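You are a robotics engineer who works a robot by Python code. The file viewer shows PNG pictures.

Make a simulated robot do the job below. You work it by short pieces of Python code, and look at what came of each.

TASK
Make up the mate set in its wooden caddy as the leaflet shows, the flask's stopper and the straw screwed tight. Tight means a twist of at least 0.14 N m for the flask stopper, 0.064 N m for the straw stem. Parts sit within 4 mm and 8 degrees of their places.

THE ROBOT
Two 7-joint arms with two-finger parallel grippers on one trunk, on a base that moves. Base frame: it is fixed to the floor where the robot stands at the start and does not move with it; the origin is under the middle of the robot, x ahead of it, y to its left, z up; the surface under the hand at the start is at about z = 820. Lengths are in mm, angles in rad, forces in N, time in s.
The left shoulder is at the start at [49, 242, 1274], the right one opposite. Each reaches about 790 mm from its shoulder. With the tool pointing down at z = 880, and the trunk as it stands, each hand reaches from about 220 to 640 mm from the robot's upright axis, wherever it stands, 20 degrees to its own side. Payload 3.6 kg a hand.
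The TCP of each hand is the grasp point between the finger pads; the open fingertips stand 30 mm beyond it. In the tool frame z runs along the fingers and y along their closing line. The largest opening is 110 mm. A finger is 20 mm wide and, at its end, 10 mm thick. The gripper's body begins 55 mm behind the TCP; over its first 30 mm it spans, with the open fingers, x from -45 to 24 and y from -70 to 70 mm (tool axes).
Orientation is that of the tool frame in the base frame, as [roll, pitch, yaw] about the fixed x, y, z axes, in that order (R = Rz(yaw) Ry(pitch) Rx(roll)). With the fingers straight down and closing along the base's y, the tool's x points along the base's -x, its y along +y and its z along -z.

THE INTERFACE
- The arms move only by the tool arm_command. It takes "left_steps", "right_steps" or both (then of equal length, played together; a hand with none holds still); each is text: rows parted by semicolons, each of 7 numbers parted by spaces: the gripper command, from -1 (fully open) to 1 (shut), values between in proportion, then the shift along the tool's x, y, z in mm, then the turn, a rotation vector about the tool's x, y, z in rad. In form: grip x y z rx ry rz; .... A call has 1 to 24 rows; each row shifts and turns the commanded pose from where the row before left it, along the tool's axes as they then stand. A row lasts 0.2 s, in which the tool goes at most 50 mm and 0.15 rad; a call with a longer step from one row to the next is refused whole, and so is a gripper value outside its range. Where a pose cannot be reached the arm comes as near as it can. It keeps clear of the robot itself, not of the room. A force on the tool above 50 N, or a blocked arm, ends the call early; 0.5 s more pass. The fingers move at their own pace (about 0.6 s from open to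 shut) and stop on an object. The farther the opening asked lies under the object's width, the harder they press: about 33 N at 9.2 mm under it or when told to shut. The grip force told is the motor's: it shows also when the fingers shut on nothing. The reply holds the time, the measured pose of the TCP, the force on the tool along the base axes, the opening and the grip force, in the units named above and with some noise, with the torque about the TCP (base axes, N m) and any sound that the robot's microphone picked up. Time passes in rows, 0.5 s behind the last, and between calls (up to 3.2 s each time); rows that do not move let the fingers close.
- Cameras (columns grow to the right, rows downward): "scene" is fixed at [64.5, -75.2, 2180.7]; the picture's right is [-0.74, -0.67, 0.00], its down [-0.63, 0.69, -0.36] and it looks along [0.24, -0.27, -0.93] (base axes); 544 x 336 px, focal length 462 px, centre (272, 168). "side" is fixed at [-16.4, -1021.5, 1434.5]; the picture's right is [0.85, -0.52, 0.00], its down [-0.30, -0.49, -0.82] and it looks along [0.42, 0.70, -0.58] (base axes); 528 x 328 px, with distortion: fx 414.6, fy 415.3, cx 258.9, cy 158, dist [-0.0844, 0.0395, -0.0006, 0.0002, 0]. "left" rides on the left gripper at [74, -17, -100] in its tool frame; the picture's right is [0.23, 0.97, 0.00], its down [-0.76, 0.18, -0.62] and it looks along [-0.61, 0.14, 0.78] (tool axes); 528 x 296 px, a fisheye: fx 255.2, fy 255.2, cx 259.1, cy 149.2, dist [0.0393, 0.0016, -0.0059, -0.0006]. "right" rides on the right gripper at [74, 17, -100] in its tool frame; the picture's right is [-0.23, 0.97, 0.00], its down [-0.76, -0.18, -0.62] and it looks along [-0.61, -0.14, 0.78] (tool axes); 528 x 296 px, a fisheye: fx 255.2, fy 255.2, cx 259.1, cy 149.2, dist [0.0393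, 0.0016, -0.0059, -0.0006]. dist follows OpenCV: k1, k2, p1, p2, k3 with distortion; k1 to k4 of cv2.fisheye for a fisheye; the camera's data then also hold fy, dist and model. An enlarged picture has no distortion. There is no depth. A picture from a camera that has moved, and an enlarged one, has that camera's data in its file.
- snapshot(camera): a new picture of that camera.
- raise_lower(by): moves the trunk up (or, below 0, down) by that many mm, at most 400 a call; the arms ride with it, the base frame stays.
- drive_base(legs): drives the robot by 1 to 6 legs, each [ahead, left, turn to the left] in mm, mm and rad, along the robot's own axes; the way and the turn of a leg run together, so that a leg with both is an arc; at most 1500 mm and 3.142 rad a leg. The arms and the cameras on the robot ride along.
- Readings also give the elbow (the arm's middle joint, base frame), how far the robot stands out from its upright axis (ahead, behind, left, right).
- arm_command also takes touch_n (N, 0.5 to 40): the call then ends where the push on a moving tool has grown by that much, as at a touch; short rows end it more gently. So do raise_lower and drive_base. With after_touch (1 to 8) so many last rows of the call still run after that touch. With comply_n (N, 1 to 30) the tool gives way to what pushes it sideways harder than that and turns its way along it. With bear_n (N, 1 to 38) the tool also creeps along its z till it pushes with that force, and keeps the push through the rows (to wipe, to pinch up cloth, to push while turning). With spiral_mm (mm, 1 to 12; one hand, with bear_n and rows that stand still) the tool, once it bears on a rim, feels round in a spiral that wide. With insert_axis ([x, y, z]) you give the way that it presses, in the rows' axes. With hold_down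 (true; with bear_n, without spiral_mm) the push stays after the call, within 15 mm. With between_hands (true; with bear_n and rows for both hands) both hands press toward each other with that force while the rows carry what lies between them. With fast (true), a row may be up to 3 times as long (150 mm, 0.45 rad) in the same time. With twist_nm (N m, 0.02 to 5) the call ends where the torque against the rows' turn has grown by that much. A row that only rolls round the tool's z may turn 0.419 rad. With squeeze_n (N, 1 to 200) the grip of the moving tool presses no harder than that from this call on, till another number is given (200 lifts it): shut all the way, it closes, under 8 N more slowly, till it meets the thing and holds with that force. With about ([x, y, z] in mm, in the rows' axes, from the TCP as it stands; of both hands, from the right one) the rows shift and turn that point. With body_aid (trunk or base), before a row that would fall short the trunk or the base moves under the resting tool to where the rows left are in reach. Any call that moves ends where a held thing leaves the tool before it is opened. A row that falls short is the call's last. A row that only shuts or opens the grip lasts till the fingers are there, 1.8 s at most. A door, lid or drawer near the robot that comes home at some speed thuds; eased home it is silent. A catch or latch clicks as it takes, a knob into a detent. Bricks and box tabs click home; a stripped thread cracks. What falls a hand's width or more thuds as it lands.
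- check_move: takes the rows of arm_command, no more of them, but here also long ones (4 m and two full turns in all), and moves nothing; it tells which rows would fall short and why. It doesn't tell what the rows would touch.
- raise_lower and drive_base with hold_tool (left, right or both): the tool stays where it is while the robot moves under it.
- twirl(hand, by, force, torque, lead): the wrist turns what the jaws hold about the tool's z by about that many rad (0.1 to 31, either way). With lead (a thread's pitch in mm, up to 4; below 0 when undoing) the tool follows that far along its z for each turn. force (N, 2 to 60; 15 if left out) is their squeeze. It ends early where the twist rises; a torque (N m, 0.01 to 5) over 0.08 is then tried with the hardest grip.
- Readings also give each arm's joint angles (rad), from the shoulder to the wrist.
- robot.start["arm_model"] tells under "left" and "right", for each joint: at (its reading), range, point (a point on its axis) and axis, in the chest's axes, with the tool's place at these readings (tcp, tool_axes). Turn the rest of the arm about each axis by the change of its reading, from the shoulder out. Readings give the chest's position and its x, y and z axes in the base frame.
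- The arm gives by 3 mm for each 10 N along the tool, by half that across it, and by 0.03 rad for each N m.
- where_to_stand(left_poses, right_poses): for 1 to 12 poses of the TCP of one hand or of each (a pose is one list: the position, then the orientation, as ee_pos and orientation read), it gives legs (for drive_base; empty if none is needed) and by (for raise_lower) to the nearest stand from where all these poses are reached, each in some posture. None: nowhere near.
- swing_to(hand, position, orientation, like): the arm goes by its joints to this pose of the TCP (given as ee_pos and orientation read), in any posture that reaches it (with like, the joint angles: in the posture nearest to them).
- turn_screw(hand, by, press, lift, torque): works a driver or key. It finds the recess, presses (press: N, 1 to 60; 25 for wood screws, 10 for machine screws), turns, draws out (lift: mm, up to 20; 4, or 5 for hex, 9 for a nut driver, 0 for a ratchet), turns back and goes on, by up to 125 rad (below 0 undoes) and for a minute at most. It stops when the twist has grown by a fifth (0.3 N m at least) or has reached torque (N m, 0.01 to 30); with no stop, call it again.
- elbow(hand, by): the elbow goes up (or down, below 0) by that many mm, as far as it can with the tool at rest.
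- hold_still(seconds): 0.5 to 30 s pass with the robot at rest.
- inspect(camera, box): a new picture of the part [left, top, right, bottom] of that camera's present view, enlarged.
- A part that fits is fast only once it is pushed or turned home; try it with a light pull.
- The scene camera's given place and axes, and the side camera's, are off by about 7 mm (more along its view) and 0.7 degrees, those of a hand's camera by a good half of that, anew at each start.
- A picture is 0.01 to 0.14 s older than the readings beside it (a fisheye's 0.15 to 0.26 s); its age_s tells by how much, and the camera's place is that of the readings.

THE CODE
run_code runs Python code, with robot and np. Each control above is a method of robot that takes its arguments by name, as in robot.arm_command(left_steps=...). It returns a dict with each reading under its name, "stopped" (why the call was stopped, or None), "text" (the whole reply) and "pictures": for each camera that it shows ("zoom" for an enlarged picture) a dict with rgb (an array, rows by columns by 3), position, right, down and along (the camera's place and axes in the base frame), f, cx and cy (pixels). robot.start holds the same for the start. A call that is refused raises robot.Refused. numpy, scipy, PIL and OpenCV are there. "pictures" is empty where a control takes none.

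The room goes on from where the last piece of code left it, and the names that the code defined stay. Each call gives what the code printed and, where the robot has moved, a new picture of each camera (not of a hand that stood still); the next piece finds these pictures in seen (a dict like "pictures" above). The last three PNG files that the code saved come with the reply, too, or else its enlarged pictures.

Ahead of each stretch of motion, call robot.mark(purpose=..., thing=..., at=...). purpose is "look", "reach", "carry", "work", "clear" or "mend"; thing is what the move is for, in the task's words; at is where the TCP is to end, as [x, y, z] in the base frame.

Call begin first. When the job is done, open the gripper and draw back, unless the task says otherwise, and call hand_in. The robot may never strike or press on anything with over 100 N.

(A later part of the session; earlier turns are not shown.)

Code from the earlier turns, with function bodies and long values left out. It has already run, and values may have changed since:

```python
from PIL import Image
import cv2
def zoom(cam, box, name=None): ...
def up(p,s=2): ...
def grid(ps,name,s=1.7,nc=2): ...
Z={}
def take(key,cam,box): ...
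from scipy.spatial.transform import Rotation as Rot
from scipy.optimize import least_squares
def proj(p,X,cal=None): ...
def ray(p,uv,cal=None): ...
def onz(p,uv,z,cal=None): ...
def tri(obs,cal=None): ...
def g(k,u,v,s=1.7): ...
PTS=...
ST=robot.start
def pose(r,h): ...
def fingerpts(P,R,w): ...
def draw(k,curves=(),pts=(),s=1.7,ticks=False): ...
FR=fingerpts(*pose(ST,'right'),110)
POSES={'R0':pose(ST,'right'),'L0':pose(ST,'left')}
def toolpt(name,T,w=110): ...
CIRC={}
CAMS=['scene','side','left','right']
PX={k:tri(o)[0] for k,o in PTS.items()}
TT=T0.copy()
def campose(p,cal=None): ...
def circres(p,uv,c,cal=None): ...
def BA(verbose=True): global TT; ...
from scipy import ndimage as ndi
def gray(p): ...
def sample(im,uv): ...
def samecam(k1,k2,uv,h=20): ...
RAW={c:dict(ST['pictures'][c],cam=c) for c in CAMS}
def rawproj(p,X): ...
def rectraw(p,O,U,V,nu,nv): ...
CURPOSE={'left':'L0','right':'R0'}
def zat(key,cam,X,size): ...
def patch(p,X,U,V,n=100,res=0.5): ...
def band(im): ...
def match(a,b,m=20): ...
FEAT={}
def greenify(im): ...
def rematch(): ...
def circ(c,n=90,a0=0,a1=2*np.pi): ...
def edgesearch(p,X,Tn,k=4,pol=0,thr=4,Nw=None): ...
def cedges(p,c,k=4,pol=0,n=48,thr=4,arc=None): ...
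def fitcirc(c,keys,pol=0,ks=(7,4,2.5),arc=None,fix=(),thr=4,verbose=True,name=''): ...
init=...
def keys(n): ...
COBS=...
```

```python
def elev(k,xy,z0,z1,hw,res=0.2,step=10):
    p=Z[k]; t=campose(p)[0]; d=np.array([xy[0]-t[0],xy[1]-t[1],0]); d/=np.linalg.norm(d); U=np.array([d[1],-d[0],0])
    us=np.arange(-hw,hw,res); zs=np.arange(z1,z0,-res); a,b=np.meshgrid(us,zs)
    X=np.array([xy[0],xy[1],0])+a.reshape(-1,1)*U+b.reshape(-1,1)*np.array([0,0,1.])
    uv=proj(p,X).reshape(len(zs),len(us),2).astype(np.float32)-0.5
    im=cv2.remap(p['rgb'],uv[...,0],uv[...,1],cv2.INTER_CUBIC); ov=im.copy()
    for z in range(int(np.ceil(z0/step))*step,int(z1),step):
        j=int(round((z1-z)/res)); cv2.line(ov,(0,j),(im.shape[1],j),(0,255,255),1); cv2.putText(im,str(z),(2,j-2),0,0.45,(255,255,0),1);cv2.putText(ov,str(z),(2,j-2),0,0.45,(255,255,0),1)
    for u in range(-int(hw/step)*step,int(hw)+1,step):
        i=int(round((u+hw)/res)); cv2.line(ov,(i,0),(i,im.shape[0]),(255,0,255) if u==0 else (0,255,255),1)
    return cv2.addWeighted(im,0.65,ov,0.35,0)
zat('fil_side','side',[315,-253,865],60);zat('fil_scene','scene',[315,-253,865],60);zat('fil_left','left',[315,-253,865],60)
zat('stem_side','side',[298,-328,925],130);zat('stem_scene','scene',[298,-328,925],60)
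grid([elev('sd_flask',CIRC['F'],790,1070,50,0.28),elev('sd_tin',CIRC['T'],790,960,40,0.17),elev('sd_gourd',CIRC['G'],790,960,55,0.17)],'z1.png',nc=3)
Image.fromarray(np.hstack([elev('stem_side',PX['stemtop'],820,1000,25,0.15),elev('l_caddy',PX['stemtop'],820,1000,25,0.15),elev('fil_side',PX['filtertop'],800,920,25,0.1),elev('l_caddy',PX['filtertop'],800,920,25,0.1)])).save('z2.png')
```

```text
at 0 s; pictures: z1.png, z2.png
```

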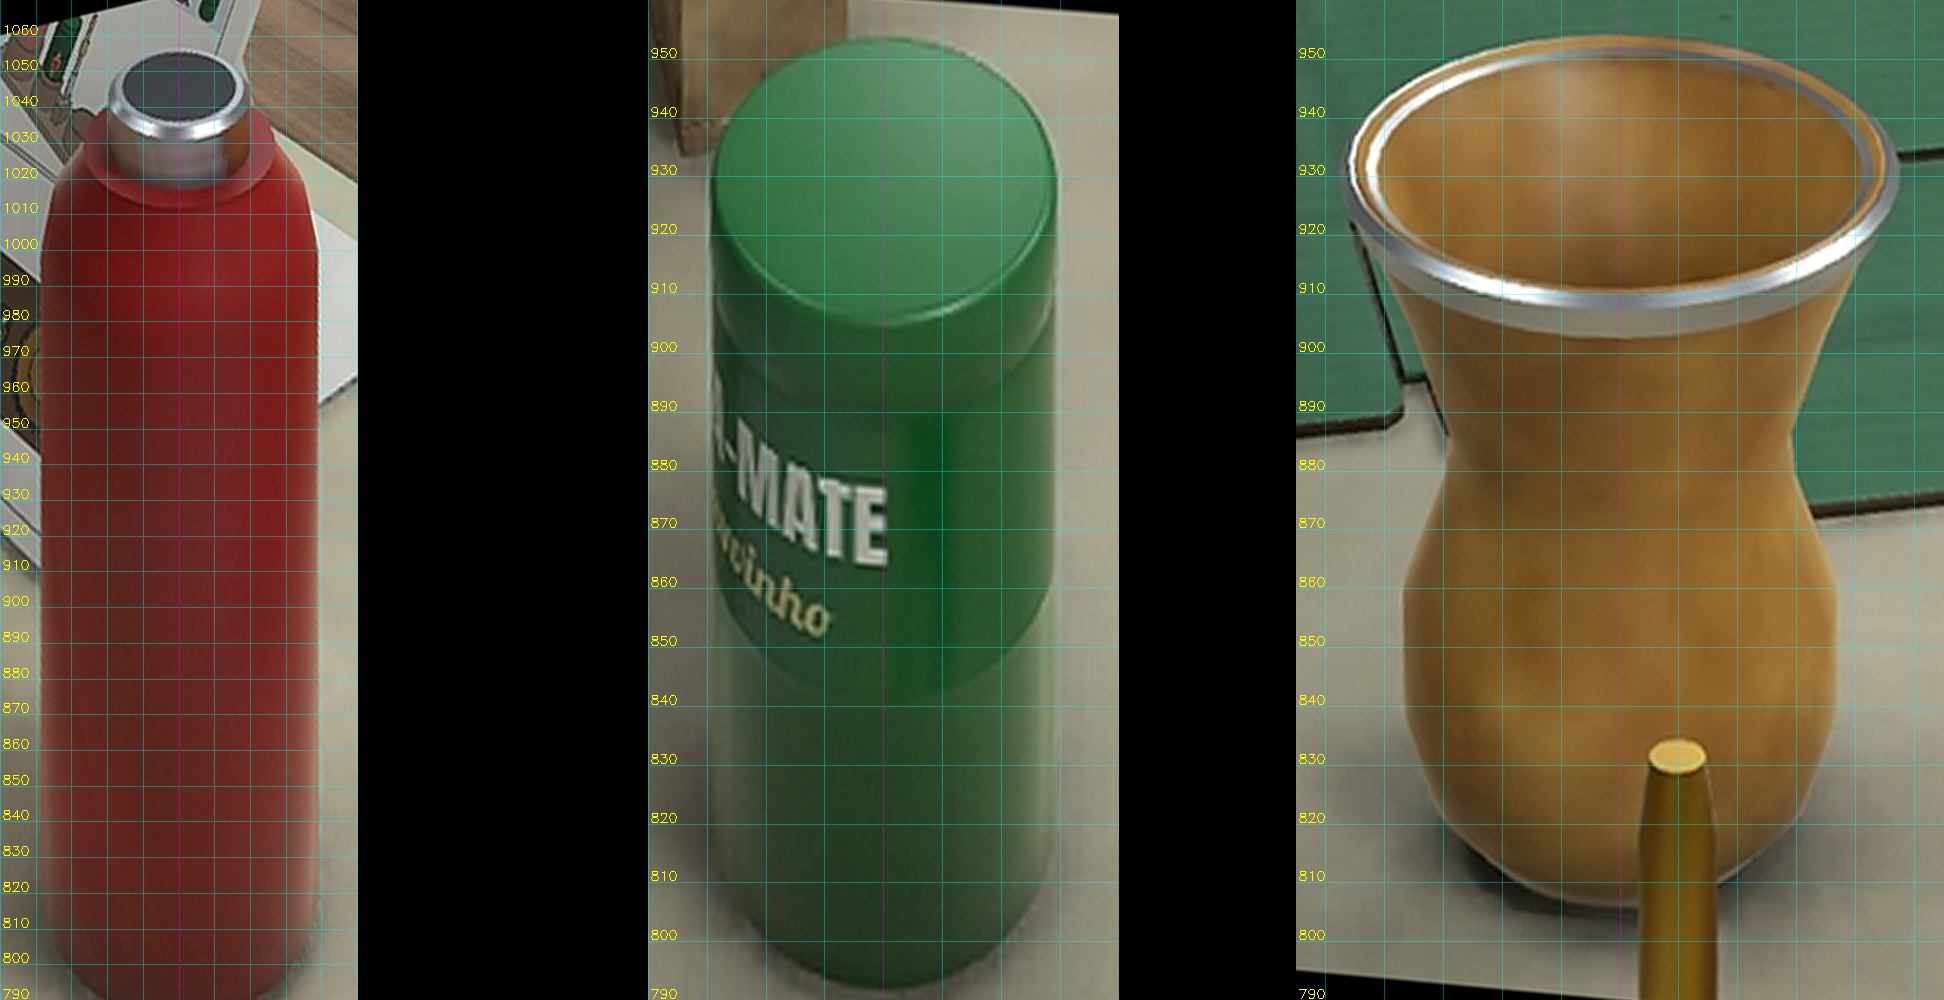

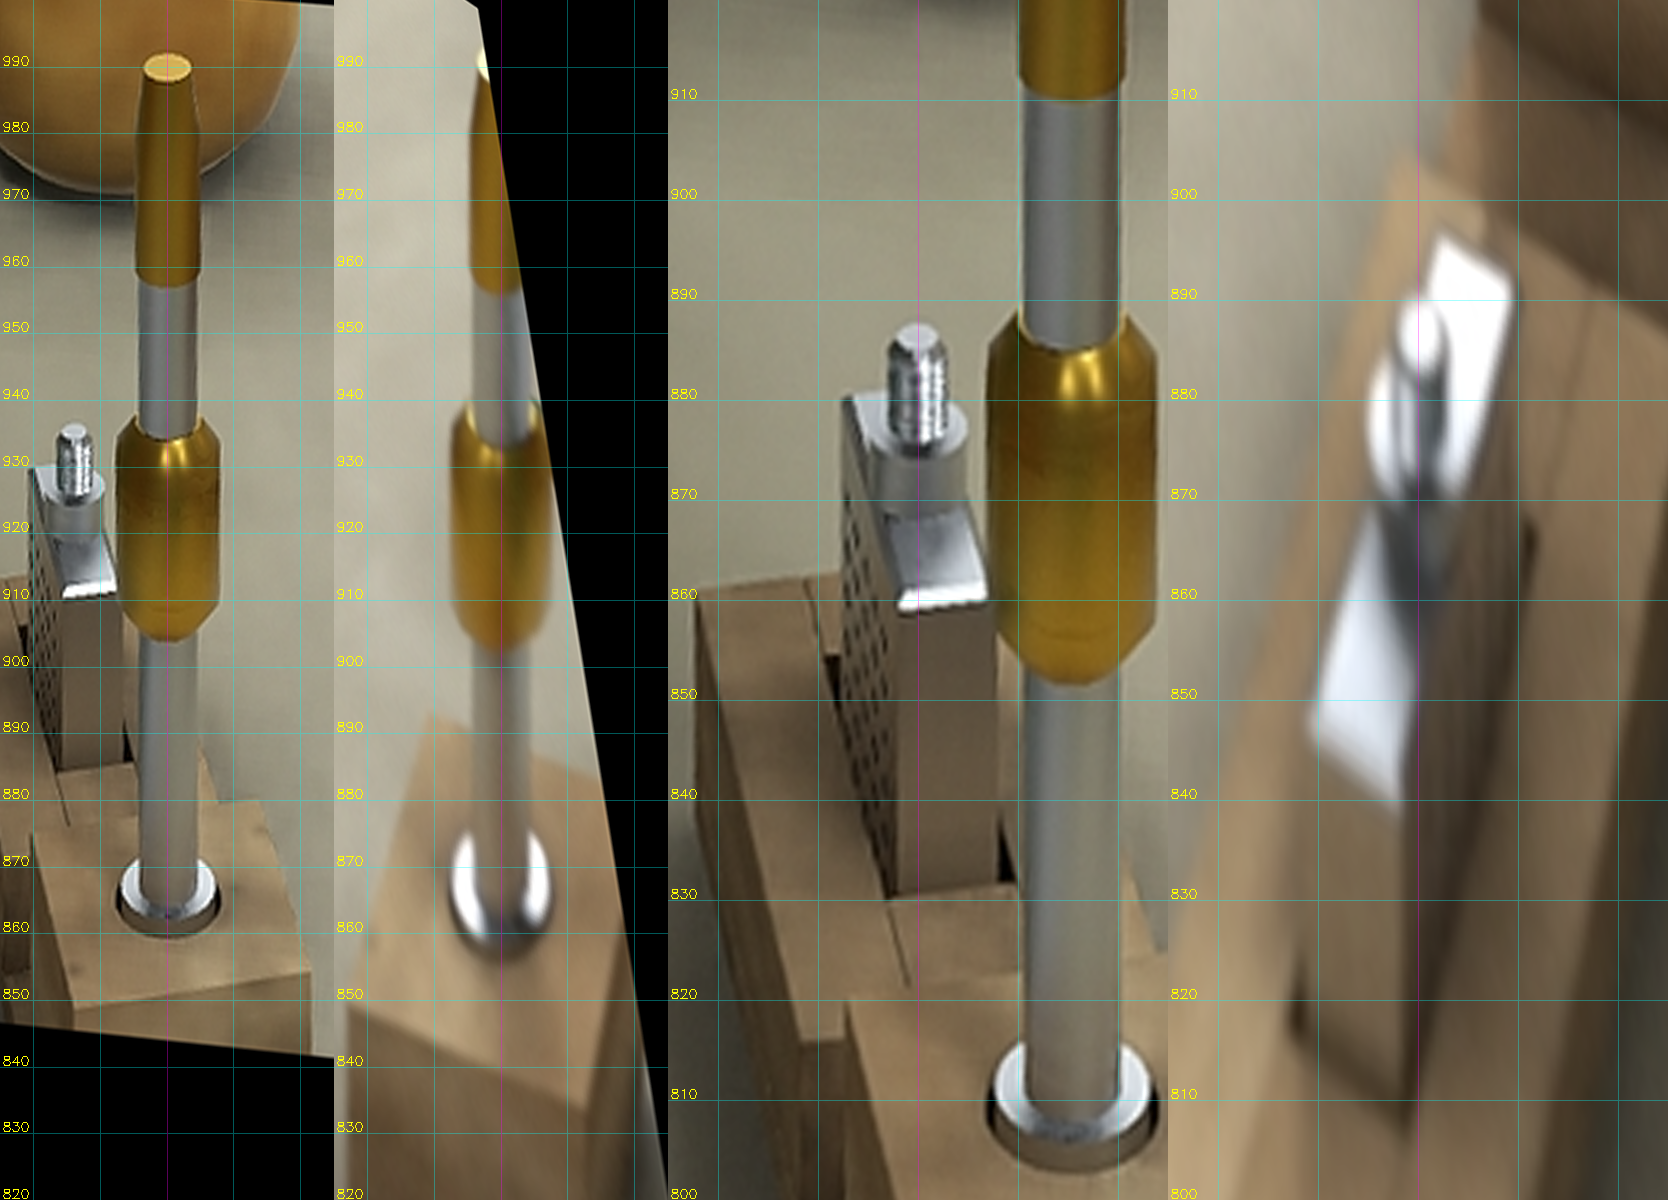

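```python
def rectc(c):
    x,y,z,th,a,b=c; u=np.array([np.cos(th),np.sin(th),0]); v=np.array([-np.sin(th),np.cos(th),0]); o=np.array([x,y,z])
    return np.array([o+a*u+b*v,o-a*u+b*v,o-a*u-b*v,o+a*u-b*v,o+a*u+b*v])
def fitrect(c,keys,pol=0,ks=(4,3,2),fix=(),name='',thr=3):
    c=np.array(c,float); free=[i for i in range(6) if i not in fix]
    for k in ks:
        C=rectc(c); obs=[]
        for kk in keys:
            for i in range(4):
                L=np.linalg.norm(C[i+1]-C[i]); s=np.linspace(1.5/L,1-1.5/L,max(5,int(L/2.5))); X=C[i]+s[:,None]*(C[i+1]-C[i]); Tn=np.tile((C[i+1]-C[i])/L,(len(s),1)); N=np.c_[Tn[:,1],-Tn[:,0],0*s]
                uv,ok=edgesearch(Z[kk],X,Tn,k,pol,thr,N)
                if ok.sum(): obs.append((kk,i,uv[ok]))
        def f(x,det=False):
            cc=c.copy(); cc[free]=x; C=rectc(cc); r=[]
            for kk,i,uv in obs:
                a,b=proj(Z[kk],C[i:i+2]); t=(b-a)/np.linalg.norm(b-a); r.append((uv-a)[:,0]*t[1]-(uv-a)[:,1]*t[0])
            return r if det else np.concatenate(r)
        s=least_squares(f,c[free],loss='cauchy',f_scale=0.6); c[free]=s.x
    print(name,c,np.degrees(c[3]).round(2),'rms',np.sqrt(np.median(s.fun**2)).round(2))
    return c
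YAW=-np.arctan2(CIRC['A'][0]-CIRC['C'][0],CIRC['A'][1]-CIRC['C'][1]); print(np.degrees(YAW))
for c in CAMS: zat('slot_'+c,c,[499.2,-409.3,862],70)
SLOT=fitrect([499.2,-409.3,863,YAW,16.8,5.6],keys('slot'),pol=1,name='slot')
FIL=fitrect([315.4,-253.2,871,YAW+np.pi/2,16,5],keys('fil'),name='fil')
grid([draw(k,[rectc(SLOT)],s=1.2) for k in keys('slot')]+[draw(k,[rectc(FIL)],s=1.2) for k in keys('fil')],'z1.png',nc=3)
CIRC['Nut'],_=fitcirc([298,-327.8,865,8],['stem_scene','fil_side','fil_left'],pol=1,ks=(3,2),name='hole')
CIRC['Top'],_=fitcirc([298,-327.8,990,3.5],['stem_scene','stem_side'],pol=0,ks=(3,2),name='stemtop')
fitcirc([481.84,-483.26,832,38],['C_side','C_right','C_left'],arc=(130,230),fix=(0,1,3),name='Cfloor')
print(PX['stemtop'],PX['filtertop'])
```

```text
-13.15592938009793
slot [ 499.14 -409.46  863.59   -0.23   16.78    5.77] -13.18 rms 0.02
fil [ 315.84 -253.48  870.4     1.35   15.81    4.4 ] 77.08 rms 0.26
hole [ 298.14 -328.31  865.53    7.98]  stem_scene 38 0.16 fil_side 34 0.41
stemtop [ 297.99 -328.14  990.09    3.5 ]  stem_scene 41 0.33 stem_side 48 0.09
Cfloor [ 481.84 -483.26  831.95   38.  ]  C_side 11 0.15 C_right 13 0.19 C_left 13 0.14
[ 298.02 -327.87  990.3 ] [ 315.38 -253.28  885.82]
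at 0 s; pictures: z1.png
```

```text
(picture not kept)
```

```python
from scipy.spatial.transform import Slerp
AM=ST['arm_model']; LAST=ST
def chest(r): return np.array(r['chest position']), np.array(r['chest axes']).T
def fk(h,q,ch=None,pts=False):
    m=AM[h]; R=np.eye(3); t=np.zeros(3); P=[]
    for i in range(7):
        p=np.array(m['point'][i]); a=np.array(m['axis'][i]); a=a/np.linalg.norm(a)
        P.append(R@p+t)
        Ri=cv2.Rodrigues(a*(q[i]-m['at'][i]))[0]; t=t+R@(p-Ri@p); R=R@Ri
    c,C=ch if ch is not None else chest(LAST)
    X=c+C@(R@np.array(m['tcp'])+t); Rt=C@R@np.array(m['tool_axes']).T
    return (X,Rt,np.array([c+C@p for p in P])) if pts else (X,Rt)
def ik(h,X,R,q0,ch=None,w=3):
    rg=np.array(AM[h]['range']); q0=np.clip(q0,rg[:,0]+1e-3,rg[:,1]-1e-3)
    def f(q):
        x,r=fk(h,q,ch); return np.r_[x-X,300*Rot.from_matrix(r@R.T).as_rotvec(),w*(q-q0)]
    s=least_squares(f,q0,bounds=(rg[:,0],rg[:,1])); return s.x,np.linalg.norm(s.fun[:6])
def Rd(psi):
    a=np.radians(psi); x=np.array([np.cos(a),np.sin(a),0]); z=np.array([0,0,-1.]); return np.c_[x,np.cross(z,x),z]
def Rs(head,pitch,camup=False):
    a,b=np.radians([head,pitch]); z=np.array([np.cos(a)*np.cos(b),np.sin(a)*np.cos(b),-np.sin(b)]); y=np.array([-np.sin(a),np.cos(a),0])*(-1 if camup else 1); return np.c_[np.cross(y,z),y,z]
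def torows(P0,R0,poses,grips):
    rows=[]; P,R=P0,R0
    for (Pn,Rn),gv in zip(poses,grips):
        d=R.T@(Pn-P); w=Rot.from_matrix(R.T@Rn).as_rotvec(); rows.append('%.4f %.3f %.3f %.3f %.5f %.5f %.5f'%(gv,*d,*w)); P,R=Pn,Rn
    return '; '.join(rows)
def gw(w): return float(np.clip(1-2*w/110,-1,1))
for h in('left','right'): print(fk(h,ST[h+'_joint angles'])[0],ST[h+'_ee_pos'])
V=lambda *a: np.array(a,float)
A=CIRC['A'][:2];B=CIRC['B'][:2];C=CIRC['C'][:2];F=CIRC['F'][:2];S=CIRC['S'][:2];T=CIRC['T'][:2];G=CIRC['G'][:2]
seq=[('flask',V(*F,997),180),('flaskA',V(*A,1090),200),('flaskA',V(*A,1009),200),('mid',V(400,-420,1100),240),('stop',V(*S,855),270),('mid',V(400,-420,1100),330),('stopA',V(*A,1080),400),('..',V(*A,1080),300),('..',V(*A,1080),200),('fil',V(315.5,-253.4,888),256.8),('slot',V(*SLOT[:2],895),166.8),('stem',V(298,-328,940),250),('slot',V(*SLOT[:2],990),300),('tin',V(*T,940),240),('tinB',V(*B,1000),240),('gourd',V(*G,945),270),('gourdC',V(*C,960),257)]
q=np.array(ST['right_joint angles'])
for n,X,psi in seq:
    q,e=ik('right',X,Rd(psi),q); print(n,psi,q,round(e,1),fk('right',q,pts=True)[2][3])
P0,R0=pose(ST,'right')
r=robot.check_move(right_steps=torows(P0,R0,[(X,Rd(p)) for n,X,p in seq[:11]],[-1]*11)); print(r['text'])
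P0,R0=pose(ST,'left')
for head,pitch,cu in [(-45,25,False),(-45,25,True),(-60,20,False),(-60,30,False)]:
    R=Rs(head,pitch,cu); X=V(*A,970)-10*R[:,2]
    q,e=ik('left',X,R,np.array(ST['left_joint angles'])); print(head,pitch,cu,q,round(e,1))
    print(robot.check_move(left_steps=torows(P0,R0,[(X-80*R[:,2],R),(X,R)],[-1,-1]))['text'])
```

```text
[ 348.46  -14.29 1150.49] [349.0, -14.6, 1149.1]
[ 384.38 -439.99 1178.8 ] [384.3, -439.6, 1177.4]
flask 180 [ 1.42  0.84 -1.32  0.21  1.97 -1.69 -0.13] 16.3 [ 273.86 -456.23 1229.79]
flaskA 200 [ 1.7   0.72 -1.64  1.46  2.21 -1.87  0.99] 0.1 [ 303.3  -425.39 1286.21]
flaskA 200 [ 1.54  0.7  -1.64  1.42  2.03 -1.7   0.9 ] 0.0 [ 304.69 -421.34 1244.68]
mid 240 [ 1.65  1.38 -1.52  1.91  2.24 -1.98  0.14] 0.0 [ 138.33 -542.87 1275.72]
stop 270 [ 1.25  1.61 -2.01  1.61  1.78 -0.86 -1.35] 0.2 [  56.62 -555.32 1257.99]
mid 330 [ 1.85  1.37 -1.75  1.92  2.23 -1.92 -1.46] 0.1 [ 137.76 -542.77 1287.18]
stopA 400 [ 1.62  0.72 -1.54  1.46  2.17 -1.92 -2.48] 0.1 [ 303.23 -425.76 1268.64]
.. 300 [ 1.83  0.7  -1.87  1.46  2.24 -1.69 -0.85] 0.1 [ 303.8  -421.23 1311.77]
.. 200 [ 2.06  0.59 -2.26  1.46  2.39 -1.41  0.71] 0.1 [ 304.85 -398.71 1366.15]
fil 256.8 [ 1.67  0.9  -2.36  2.17  1.37 -1.11  0.4 ] 0.1 [ 260.28 -473.4  1257.67]
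slot 166.8 [ 1.62  0.87 -2.2   1.28  2.06 -1.1   0.89] 0.1 [ 267.91 -465.47 1249.89]
stem 250 [ 1.72  1.31 -2.23  2.3   1.54 -1.33  0.22] 0.1 [ 151.42 -538.48 1263.91]
slot 300 [ 1.66  1.02 -1.9   1.44  2.05 -1.49 -1.24] 0.1 [ 236.16 -493.79 1267.14]
tin 240 [ 1.54  1.79 -2.    2.11  1.66 -1.3  -0.3 ] 0.1 [   7.55 -553.   1266.91]
tinB 240 [ 1.68  0.91 -1.89  1.48  2.06 -1.52 -0.05] 0.1 [ 262.96 -471.51 1271.28]
gourd 270 [ 1.55  0.41 -1.91  1.82  1.8  -1.46  0.31] 0.0 [ 344.36 -340.3  1236.1 ]
gourdC 257 [ 1.5   1.11 -1.77  1.32  2.01 -1.46 -0.72] 0.1 [ 209.64 -509.97 1244.89]
right hand would fall short: row 1 (row 1: the arm is stretched; short by 23.0 mm and 0.0 rad; another posture of the arm reaches the last pose; with body_aid the robot looks for a place from which the rows are in reach)
-45 25 False [ 1.39 -0.32 -2.07  0.98  0.22 -0.59  1.94] 0.3
every row is in reach
-45 25 True [ 0.59 -0.4  -0.64  1.02  0.43 -0.57  3.  ] 37.5
left hand would fall short: row 1, 2 (row 1: joint 2, 3, 5 at its end (1 is at the shoulder); short by 11.0 mm and 0.105 rad; another posture of the arm reaches the last pose; with body_aid the robot looks for a place from which the rows are in reach)
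-60 20 False [ 1.12 -0.19 -1.58  0.91  0.35 -0.18  0.86] 0.3
every row is in reach
-60 30 False [ 1.37 -0.26 -1.94  0.9   0.75 -0.23  0.97] 0.2
every row is in reach
at 0 s; pictures: scene, side
```

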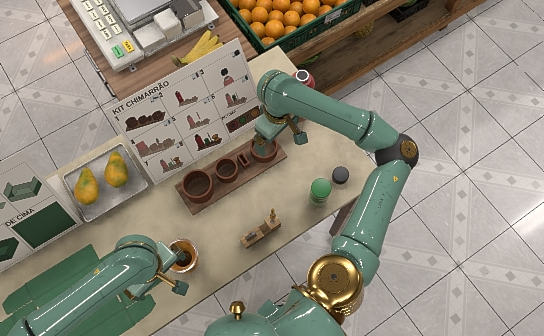

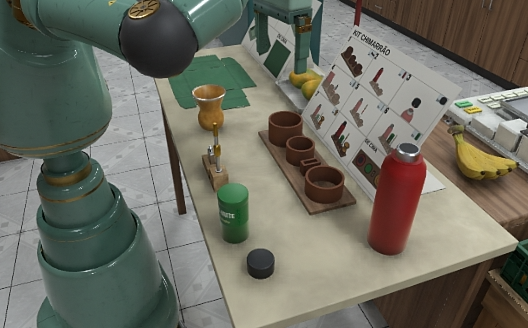

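```python
def plan(ways,vmax=44,wmax=0.135,blend=60,ease=(2,3),n=None):
    """ways: list of (P,R,width). Rounded corners, eased speed. Returns poses, widths (start left out)."""
    Ps=np.array([w[0] for w in ways]); Rr=Rot.from_matrix([w[1] for w in ways]); Ws=np.array([w[2] for w in ways],float)
    dl=np.linalg.norm(np.diff(Ps,axis=0),axis=1); da=(Rr[:-1].inv()*Rr[1:]).magnitude()
    L=np.maximum(np.maximum(dl,da*vmax/wmax),1e-6); Sx=np.r_[0,np.cumsum(L)]; sl=Slerp(Sx,Rr)
    lin=lambda s:np.array([np.interp(s,Sx,Ps[:,i]) for i in range(3)])
    def at(s):
        for i in range(1,len(ways)-1):
            b=min(blend,L[i-1]/2,L[i]/2)
            if abs(s-Sx[i])<b:
                u=(s-Sx[i]+b)/(2*b); a=Sx[i]-b*(1-u); c=Sx[i]+b*u
                return (1-u)*lin(a)+u*lin(c), Slerp([0,1],sl([a,c]))(u).as_matrix()
        return lin(s),sl(min(s,Sx[-1])).as_matrix()
    def prof(n):
        i=np.arange(n)+0.5; return np.minimum(1,np.minimum((i+0.3)/max(ease[0],.01),(n-i+0.2)/max(ease[1],.01)))
    if n is None:
        n=1
        while prof(n).sum()*vmax<Sx[-1]: n+=1
    v=prof(n); ss=np.cumsum(v)/v.sum()*Sx[-1]
    return [at(s) for s in ss],[float(np.interp(s,Sx,Ws)) for s in ss]
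CMD={'left':pose(ST,'left'),'right':pose(ST,'right')}; WID={'left':110,'right':110}
def simq(h,poses,show=True):
    q=np.array(LAST[h+'_joint angles'])
    for X,R in poses:
        q,e=ik(h,X,R,q)
        if show: print(X.round(),q,round(e,1),fk(h,q,pts=True)[2][3].round())
RF=Rs(-35,45); GF=V(*F,980)-10*RF[:,2]
P0,R0=CMD['right']
ps,ws=plan([(P0,R0,110),(GF-110*RF[:,2],RF,110),(GF,RF,110)])
RA=Rs(5,45); GA=V(*A,992)-10*RA[:,2]
ps2,ws2=plan([(GF,RF,0),(GF+[0,0,105],RF,0),(GA+[0,0,105],RA,0),(GA,RA,0)])
print(len(ps),len(ps2)); simq('right',ps+ps2)
print(robot.check_move(right_steps=torows(P0,R0,ps[1::2]+[ps[-1]]+ps2[1::2]+[ps2[-1]],[-1]*24))['text'])
```

```text
12 17
[ 387. -449. 1171.] [ 1.32  1.41 -0.92  1.9   2.49 -2.38  1.4 ] 0.0 [ 124. -547. 1268.]
[ 392. -470. 1158.] [ 1.25  1.48 -0.92  1.92  2.27 -2.14  1.25] 0.0 [ 102. -551. 1271.]
[ 398. -494. 1143.] [ 1.21  1.56 -0.95  1.94  2.06 -1.89  1.15] 0.0 [  81. -554. 1278.]
[ 404. -518. 1128.] [ 1.18  1.62 -1.01  1.95  1.88 -1.66  1.1 ] 0.0 [  63. -555. 1285.]
[ 410. -541. 1112.] [ 1.15  1.67 -1.08  1.94  1.7  -1.44  1.1 ] 0.0 [  51. -555. 1289.]
[ 416. -565. 1097.] [ 1.12  1.7  -1.15  1.93  1.51 -1.25  1.15] 0.0 [  43. -555. 1292.]
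[ 422. -588. 1082.] [ 1.1   1.71 -1.22  1.9   1.3  -1.08  1.25] 0.0 [  40. -555. 1292.]
[ 432. -611. 1063.] [ 1.07  1.68 -1.27  1.84  1.12 -0.96  1.36] 0.0 [  48. -556. 1285.]
[ 450. -630. 1038.] [ 1.04  1.6  -1.31  1.71  1.01 -0.87  1.39] 0.0 [  68. -555. 1271.]
[ 472. -646. 1011.] [ 1.03  1.5  -1.32  1.55  0.98 -0.79  1.34] 0.0 [  93. -552. 1252.]
[ 486. -656.  994.] [ 1.02  1.43 -1.33  1.43  0.98 -0.73  1.28] 0.0 [ 110. -548. 1239.]
[ 492. -660.  987.] [ 1.02  1.4  -1.33  1.38  0.99 -0.71  1.26] 0.0 [ 118. -545. 1233.]
[ 492. -660. 1004.] [ 1.05  1.43 -1.32  1.41  1.03 -0.75  1.23] 0.0 [ 113. -547. 1239.]
[ 492. -660. 1041.] [ 1.1   1.47 -1.28  1.46  1.12 -0.84  1.18] 0.0 [ 105. -550. 1250.]
[ 493. -652. 1074.] [ 1.15  1.5  -1.24  1.52  1.2  -0.94  1.15] 0.0 [  98. -552. 1258.]
[ 495. -627. 1091.] [ 1.17  1.51 -1.22  1.6   1.22 -1.01  1.17] 0.0 [  94. -552. 1263.]
[ 499. -588. 1094.] [ 1.18  1.51 -1.22  1.71  1.2  -1.05  1.22] 0.0 [  94. -552. 1263.]
[ 502. -547. 1095.] [ 1.18  1.5  -1.22  1.81  1.18 -1.09  1.26] 0.0 [  98. -552. 1261.]
[ 506. -506. 1097.] [ 1.19  1.47 -1.21  1.89  1.17 -1.13  1.3 ] 0.0 [ 106. -550. 1258.]
[ 510. -465. 1098.] [ 1.2   1.43 -1.21  1.96  1.16 -1.18  1.34] 0.0 [ 117. -548. 1253.]
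[ 513. -424. 1099.] [ 1.21  1.37 -1.21  2.02  1.15 -1.24  1.37] 0.0 [ 133. -543. 1246.]
[ 517. -383. 1100.] [ 1.22  1.31 -1.22  2.06  1.15 -1.29  1.39] 0.0 [ 151. -537. 1239.]
[ 521. -342. 1101.] [ 1.24  1.23 -1.22  2.09  1.16 -1.34  1.42] 0.0 [ 172. -527. 1231.]
[ 524. -301. 1103.] [ 1.25  1.14 -1.23  2.11  1.16 -1.39  1.44] 0.0 [ 195. -515. 1224.]
[ 527. -270. 1093.] [ 1.25  1.07 -1.25  2.1   1.13 -1.4   1.45] 0.0 [ 212. -503. 1215.]
[ 528. -255. 1068.] [ 1.2   1.03 -1.27  2.08  1.04 -1.36  1.45] 0.0 [ 218. -496. 1201.]
[ 529. -254. 1032.] [ 1.13  1.01 -1.3   2.05  0.93 -1.29  1.46] 0.0 [ 216. -492. 1187.]
[ 529. -254. 1009.] [ 1.08  1.   -1.32  2.01  0.85 -1.24  1.46] 0.0 [ 215. -490. 1177.]
[ 529. -254.  999.] [ 1.06  0.99 -1.32  2.    0.82 -1.22  1.46] 0.0 [ 215. -488. 1173.]
every row is in reach
at 0 s; pictures: scene, side
```

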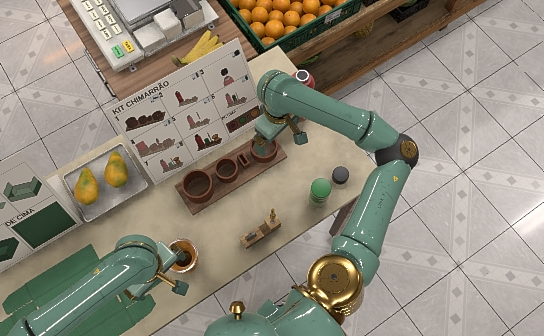

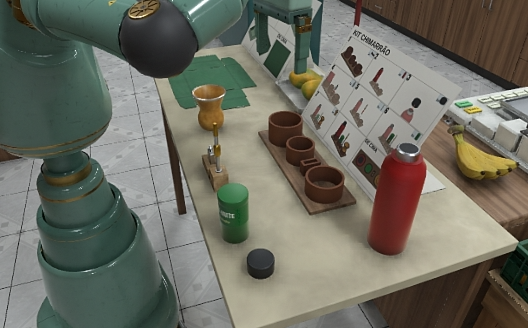

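```python
def boxp(x0,x1,y0,y1,z0,z1,st=4):
    gx=[np.linspace(a,b,max(2,int(abs(b-a)/st)+1)) for a,b in((x0,x1),(y0,y1),(z0,z1))]
    P=np.stack(np.meshgrid(*gx,indexing='ij'),-1); m=np.ones(P.shape[:3],bool); m[1:-1,1:-1,1:-1]=False; return P[m]
def handpts(w):
    d={'fing':np.vstack([boxp(-10,10,s*w/2,s*(w/2+10),8,30) for s in(-1,1)]+[boxp(-12,12,s*w/2,s*(w/2+15),-70,8) for s in(-1,1)]),
       'rail':boxp(-24,24,-55,55,-75,-55),'body':boxp(-24,24,-50,50,-125,-75),'back':boxp(-45,-20,-25,25,-120,-70),'cam':boxp(62,98,2,36,-125,-88)}
    a=np.linspace(0,6.28,24); d['wrist']=np.vstack([np.c_[45*np.cos(a),45*np.sin(a),np.full(24,z)] for z in range(-240,-120,15)])
    return d
PROF={'flask':([0,180,195,210,210.1,226],[39,39,35,27,20,20]),'flaskc':([0,180,195,210,238],[39,39,35,27,26]),'tin':([0,111],[29.3,29.3]),'stop':([0,27],[26,26]),'gourd':([0,20,40,65,105,113],[25,37,37,29,44,47]),'stem':([0,45,45.1,85,85.1,118,118.1,170],[25,25,4.5,4.5,8,8,5,5]),'fil':([0,23,23.1,51,51.1,66],[33,33,16,16,5,5]),
'rA':([0,60],[45,45]),'rB':([0,45],[35,35]),'rC':([0,42],[43,43]),'straw':([0,45,45.1,90,90.1,120,120.1,160,160.1,215],[11,11,7,7,4.5,4.5,8,8,5,5])}
OBS={'flask':('flask',V(*F,820)),'tin':('tin',V(*T,820)),'stop':('stop',V(*S,820)),'gourd':('gourd',V(*G,820)),'stem':('stem',V(298,-328.2,820)),'fil':('fil',V(315.5,-253.4,820)),'rA':('rA',V(*A,832)),'rB':('rB',V(*B,832)),'rC':('rC',V(*C,832))}
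LN=np.cross(PX['lf0']-PX['lf2'],PX['lf12']-PX['lf2']); LN/=np.linalg.norm(LN); LN*=np.sign(LN[2])
from scipy.spatial import cKDTree
_T={}
def dist(pn,o,X):
    zs,rs=PROF[pn]
    if pn not in _T:
        pl=[(0,0)]+list(zip(rs,zs))+[(0,zs[-1])]; _T[pn]=cKDTree(np.vstack([np.linspace(a,b,int(np.hypot(a[0]-b[0],a[1]-b[1]))+2) for a,b in zip(pl[:-1],pl[1:])]))
    r=np.linalg.norm(X[:,:2]-o[:2],axis=1); z=X[:,2]-o[2]; d=_T[pn].query(np.c_[r,z])[0]
    ins=(z>0)&(z<zs[-1])&(r<np.interp(z,zs,rs)); return np.where(ins,-d,d)
def clear(poses,ws,skip=(),lim=45):
    best={}
    for i,((P,R),w) in enumerate(zip(poses,ws)):
        for pn,pts in handpts(w).items():
            X=P+pts@R.T; ds={'table':(X[:,2]-820).min(),'leaf':((X-PX['lf2'])@LN).min()}
            for on,(pr,o) in OBS.items():
                if on not in skip and np.linalg.norm(X.mean(0)[:2]-o[:2])<220: ds[on]=dist(pr,o,X).min()
            for on,d in ds.items():
                if d<best.get((on,pn),(lim,))[0]: best[(on,pn)]=(round(float(d),1),i)
    print(best)
clear(ps,ws); clear(ps2,[78]*len(ps2),skip=['flask'])
P,R=POSES['R0']; hp=handpts(110)
def boxcurves(P,R,pts):
    lo,hi=pts.min(0),pts.max(0); c=lambda i,j,k:P+R@np.array([(lo,hi)[i][0],(lo,hi)[j][1],(lo,hi)[k][2]])
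    return [np.array([c(0,0,k),c(1,0,k),c(1,1,k),c(0,1,k),c(0,0,k)]) for k in(0,1)]+[np.array([c(i,j,0),c(i,j,1)]) for i in(0,1) for j in(0,1)]
cv=sum([boxcurves(P,R,hp[k]) for k in('rail','body','back','cam')],[])
grid([draw('sc_rfing',cv,FR),draw('sd_lfing',cv,FR)],'z1.png')
```

```text
{('flask', 'fing'): (16.0, 10), ('flask', 'rail'): (9.1, 11), ('flask', 'body'): (25.7, 11), ('flask', 'back'): (19.2, 11)}
{}
at 0 s; pictures: z1.png
```

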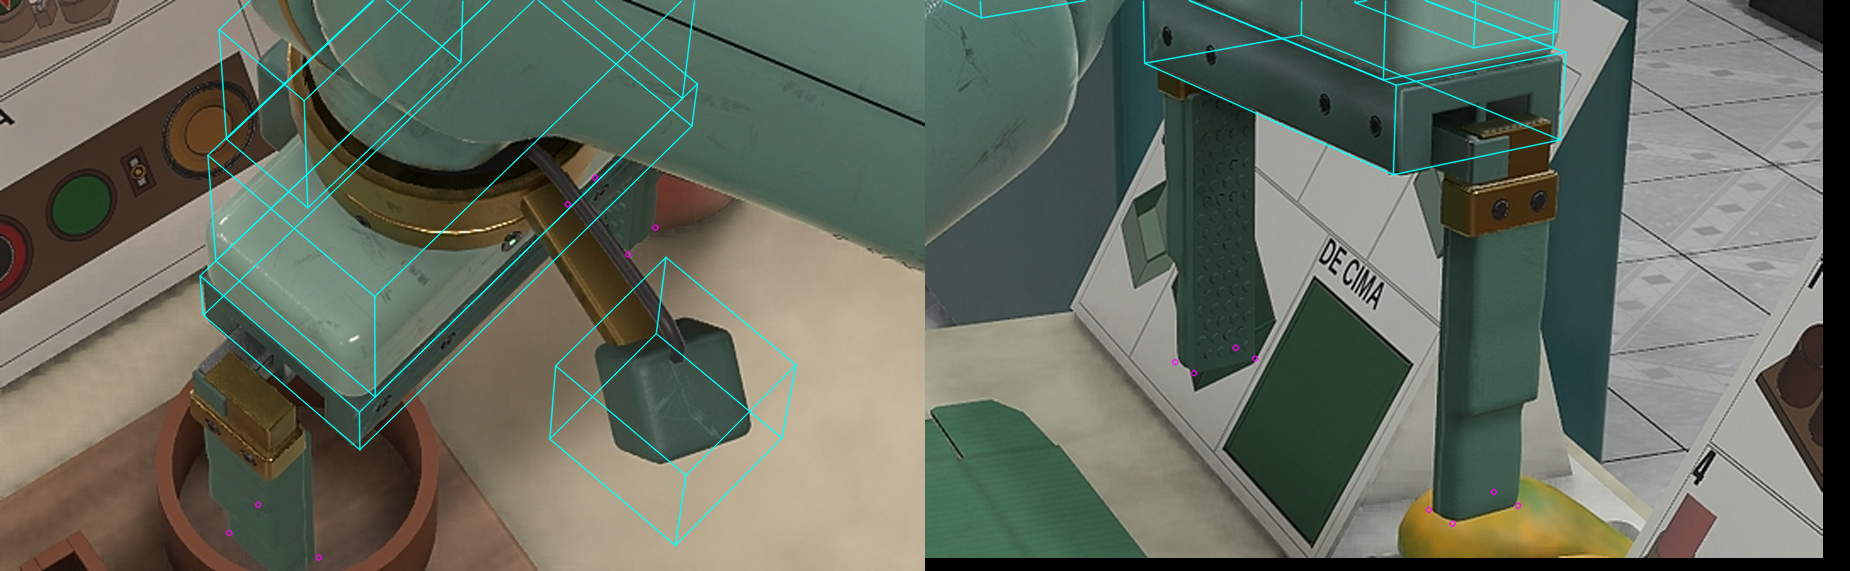

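```python
def report(r,hands=('right',)):
    global LAST
    LAST=r
    print('t',r['t'],'stopped:',r['stopped'],'chest',r['chest position'])
    for h in hands:
        P,R=pose(r,h); print(h,P,'err',P-CMD[h][0],'rot',np.degrees(Rot.from_matrix(R@CMD[h][1].T).as_rotvec()),'F',r[h+'_wrist_force'],'M',r[h+'_moment'],'w',r[h+'_width'],'g',r[h+'_grasp_force'],'q',r[h+'_joint angles'])
    known=('t:','left_','right_','trunk','robot x','stands','chest')
    for l in r['text'].split('\n'):
        if not l.startswith(known): print('  |',l)
def go(right=None,left=None,**kw):
    args={}; hs=[]; n=max(len(x[0]) for x in(right,left) if x)
    for h,x in(('right',right),('left',left)):
        if x:
            ps,ws=list(x[0]),list(x[1]); ps+= [ps[-1]]*(n-len(ps)); ws+=[ws[-1]]*(n-len(ws))
            args[h+'_steps']=torows(*CMD[h],ps,[gw(w) for w in ws]); hs.append((h,ps[-1],ws[-1]))
    r=robot.arm_command(**args,**kw)
    for h,p,w in hs: CMD[h]=p; WID[h]=w
    report(r,[h[0] for h in hs]); return r
robot.mark(purpose='reach',thing='flask',at=list(GF))
r=go(right=(ps,ws))
print(r['text']); print(r['pictures'].keys())
```

```text
t 3.5 stopped: None chest [29.7, -1.0, 1275.8]
right [ 492.4 -659.9  989.1] err [0.34 0.25 2.03] rot [-0.04  0.06 -0.16] F [-0.3, 0.5, -0.4] M [-0.04, -0.01, 0.0] w 110.0 g 0.1 q [0.913, 1.401, -1.196, 1.384, 0.993, -0.74, 1.241]
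  | right joints allow a turn about the tool's z of: [1.745, -4.363]
t: 3.5
left_ee_pos: [348.7, -14.9, 1149.3]
left_orientation: [3.141, 0.0, -3.141]
left_wrist_force: [-0.1, -0.3, 0.4]
left_moment: [-0.03, 0.03, -0.01]
left_width: 109.9
left_grasp_force: 0.0
left_joint angles: [1.902, 0.201, -1.604, 1.892, 2.386, -1.827, 2.255]
left_elbow: [350.4, 276.9, 1350.6]
right_ee_pos: [492.4, -659.9, 989.1]
right_orientation: [-3.14, 0.785, 2.529]
right_wrist_force: [-0.3, 0.5, -0.4]
right_moment: [-0.04, -0.01, 0.0]
right_width: 110.0
right_grasp_force: 0.1
right_joint angles: [0.913, 1.401, -1.196, 1.384, 0.993, -0.74, 1.241]
right_elbow: [114.4, -543.6, 1226.0]
right joints allow a turn about the tool's z of: [1.745, -4.363]
trunk travel left (down, up): [-388.0, 375.0]
robot x, y, heading: [-0.9, -2.2, -0.004]
stands out: [552.0, 279.0, 329.0, 729.0]
chest position: [29.7, -1.0, 1275.8]
chest axes: [[0.9968, 0.0, -0.0804], [0.0, 1.0, 0.0002], [0.0804, -0.0002, 0.9968]]
dict_keys([])
at 4 s; pictures: scene, right, side
```

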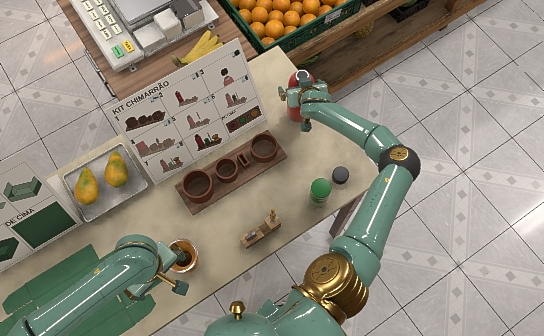

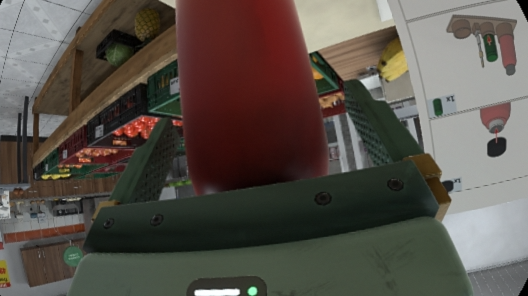

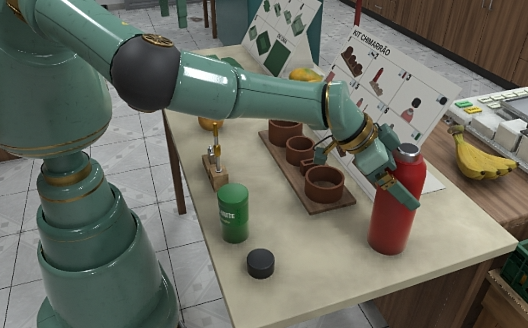

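```python
NP=[0]
def newpose(h,r=None):
    r=LAST if r is None else r
    NP[0]+=1; k='%s%d'%(h[0].upper(),NP[0]); CURPOSE[h]=k
    p=take('tmp',h,[200,100,300,200])
    RAW[h]=dict(RAW[h],**{a:p[a] for a in('position','right','down','along')}); RAW[h].pop('_R',None)
    P,R=pose(r,h); Rc=np.array([p['right'],p['down'],p['along']]).T
    ALLP[k]=(P,R,p['position'].copy(),Rc)
    return k
ALLP={}
for k,kk in(('R0','r_caddy'),('L0','l_caddy')):
    p=Z[kk]; ALLP[k]=(*POSES[k],p['position'],np.array([p['right'],p['down'],p['along']]).T)
k=newpose('right')
for k,(P,R,c,Rc) in ALLP.items(): print(k,R.T@(c-P),np.degrees(Rot.from_matrix(R.T@Rc).as_rotvec()))
def cylsil(p,xy,r,z0,z1):
    t=campose(p)[0]; d=np.array(xy)-t[:2]; D=np.linalg.norm(d); d/=D; n=np.array([-d[1],d[0]]); s=r/D
    return [np.array([[*(xy+r*(-s*d+sg*np.sqrt(1-s*s)*n)),z] for z in(z0,z1)]) for sg in(-1,1)]
P,R=pose(LAST,'right')
take('a','right',[140,20,400,220]); zat('b','side',P-30*R[:,2],150); zat('c','scene',P-30*R[:,2],150)
def toolmarks(P,R,w): return [P+R@toolpt(n,TT,w) for n in('s0','s1','s2','s3','p++','p+-','p-+','p--')]
grid([draw(k,cylsil(Z[k],F,39,850,1000)+boxcurves(P,R,hp['rail'])*(k!='a'),toolmarks(P,R,110)) for k in 'bca'],'z1.png')
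print(robot.snapshot(camera='right')['text'])
```

```text
R0 [  74.27   18.06 -101.6 ] [-27.32 -34.43  98.77]
L0 [  75.01  -15.9  -100.61] [-32.54 -25.81  73.78]
R1 [  75.34   17.53 -100.61] [-27.32 -34.63  98.77]
taken
at 4 s; pictures: z1.png
```

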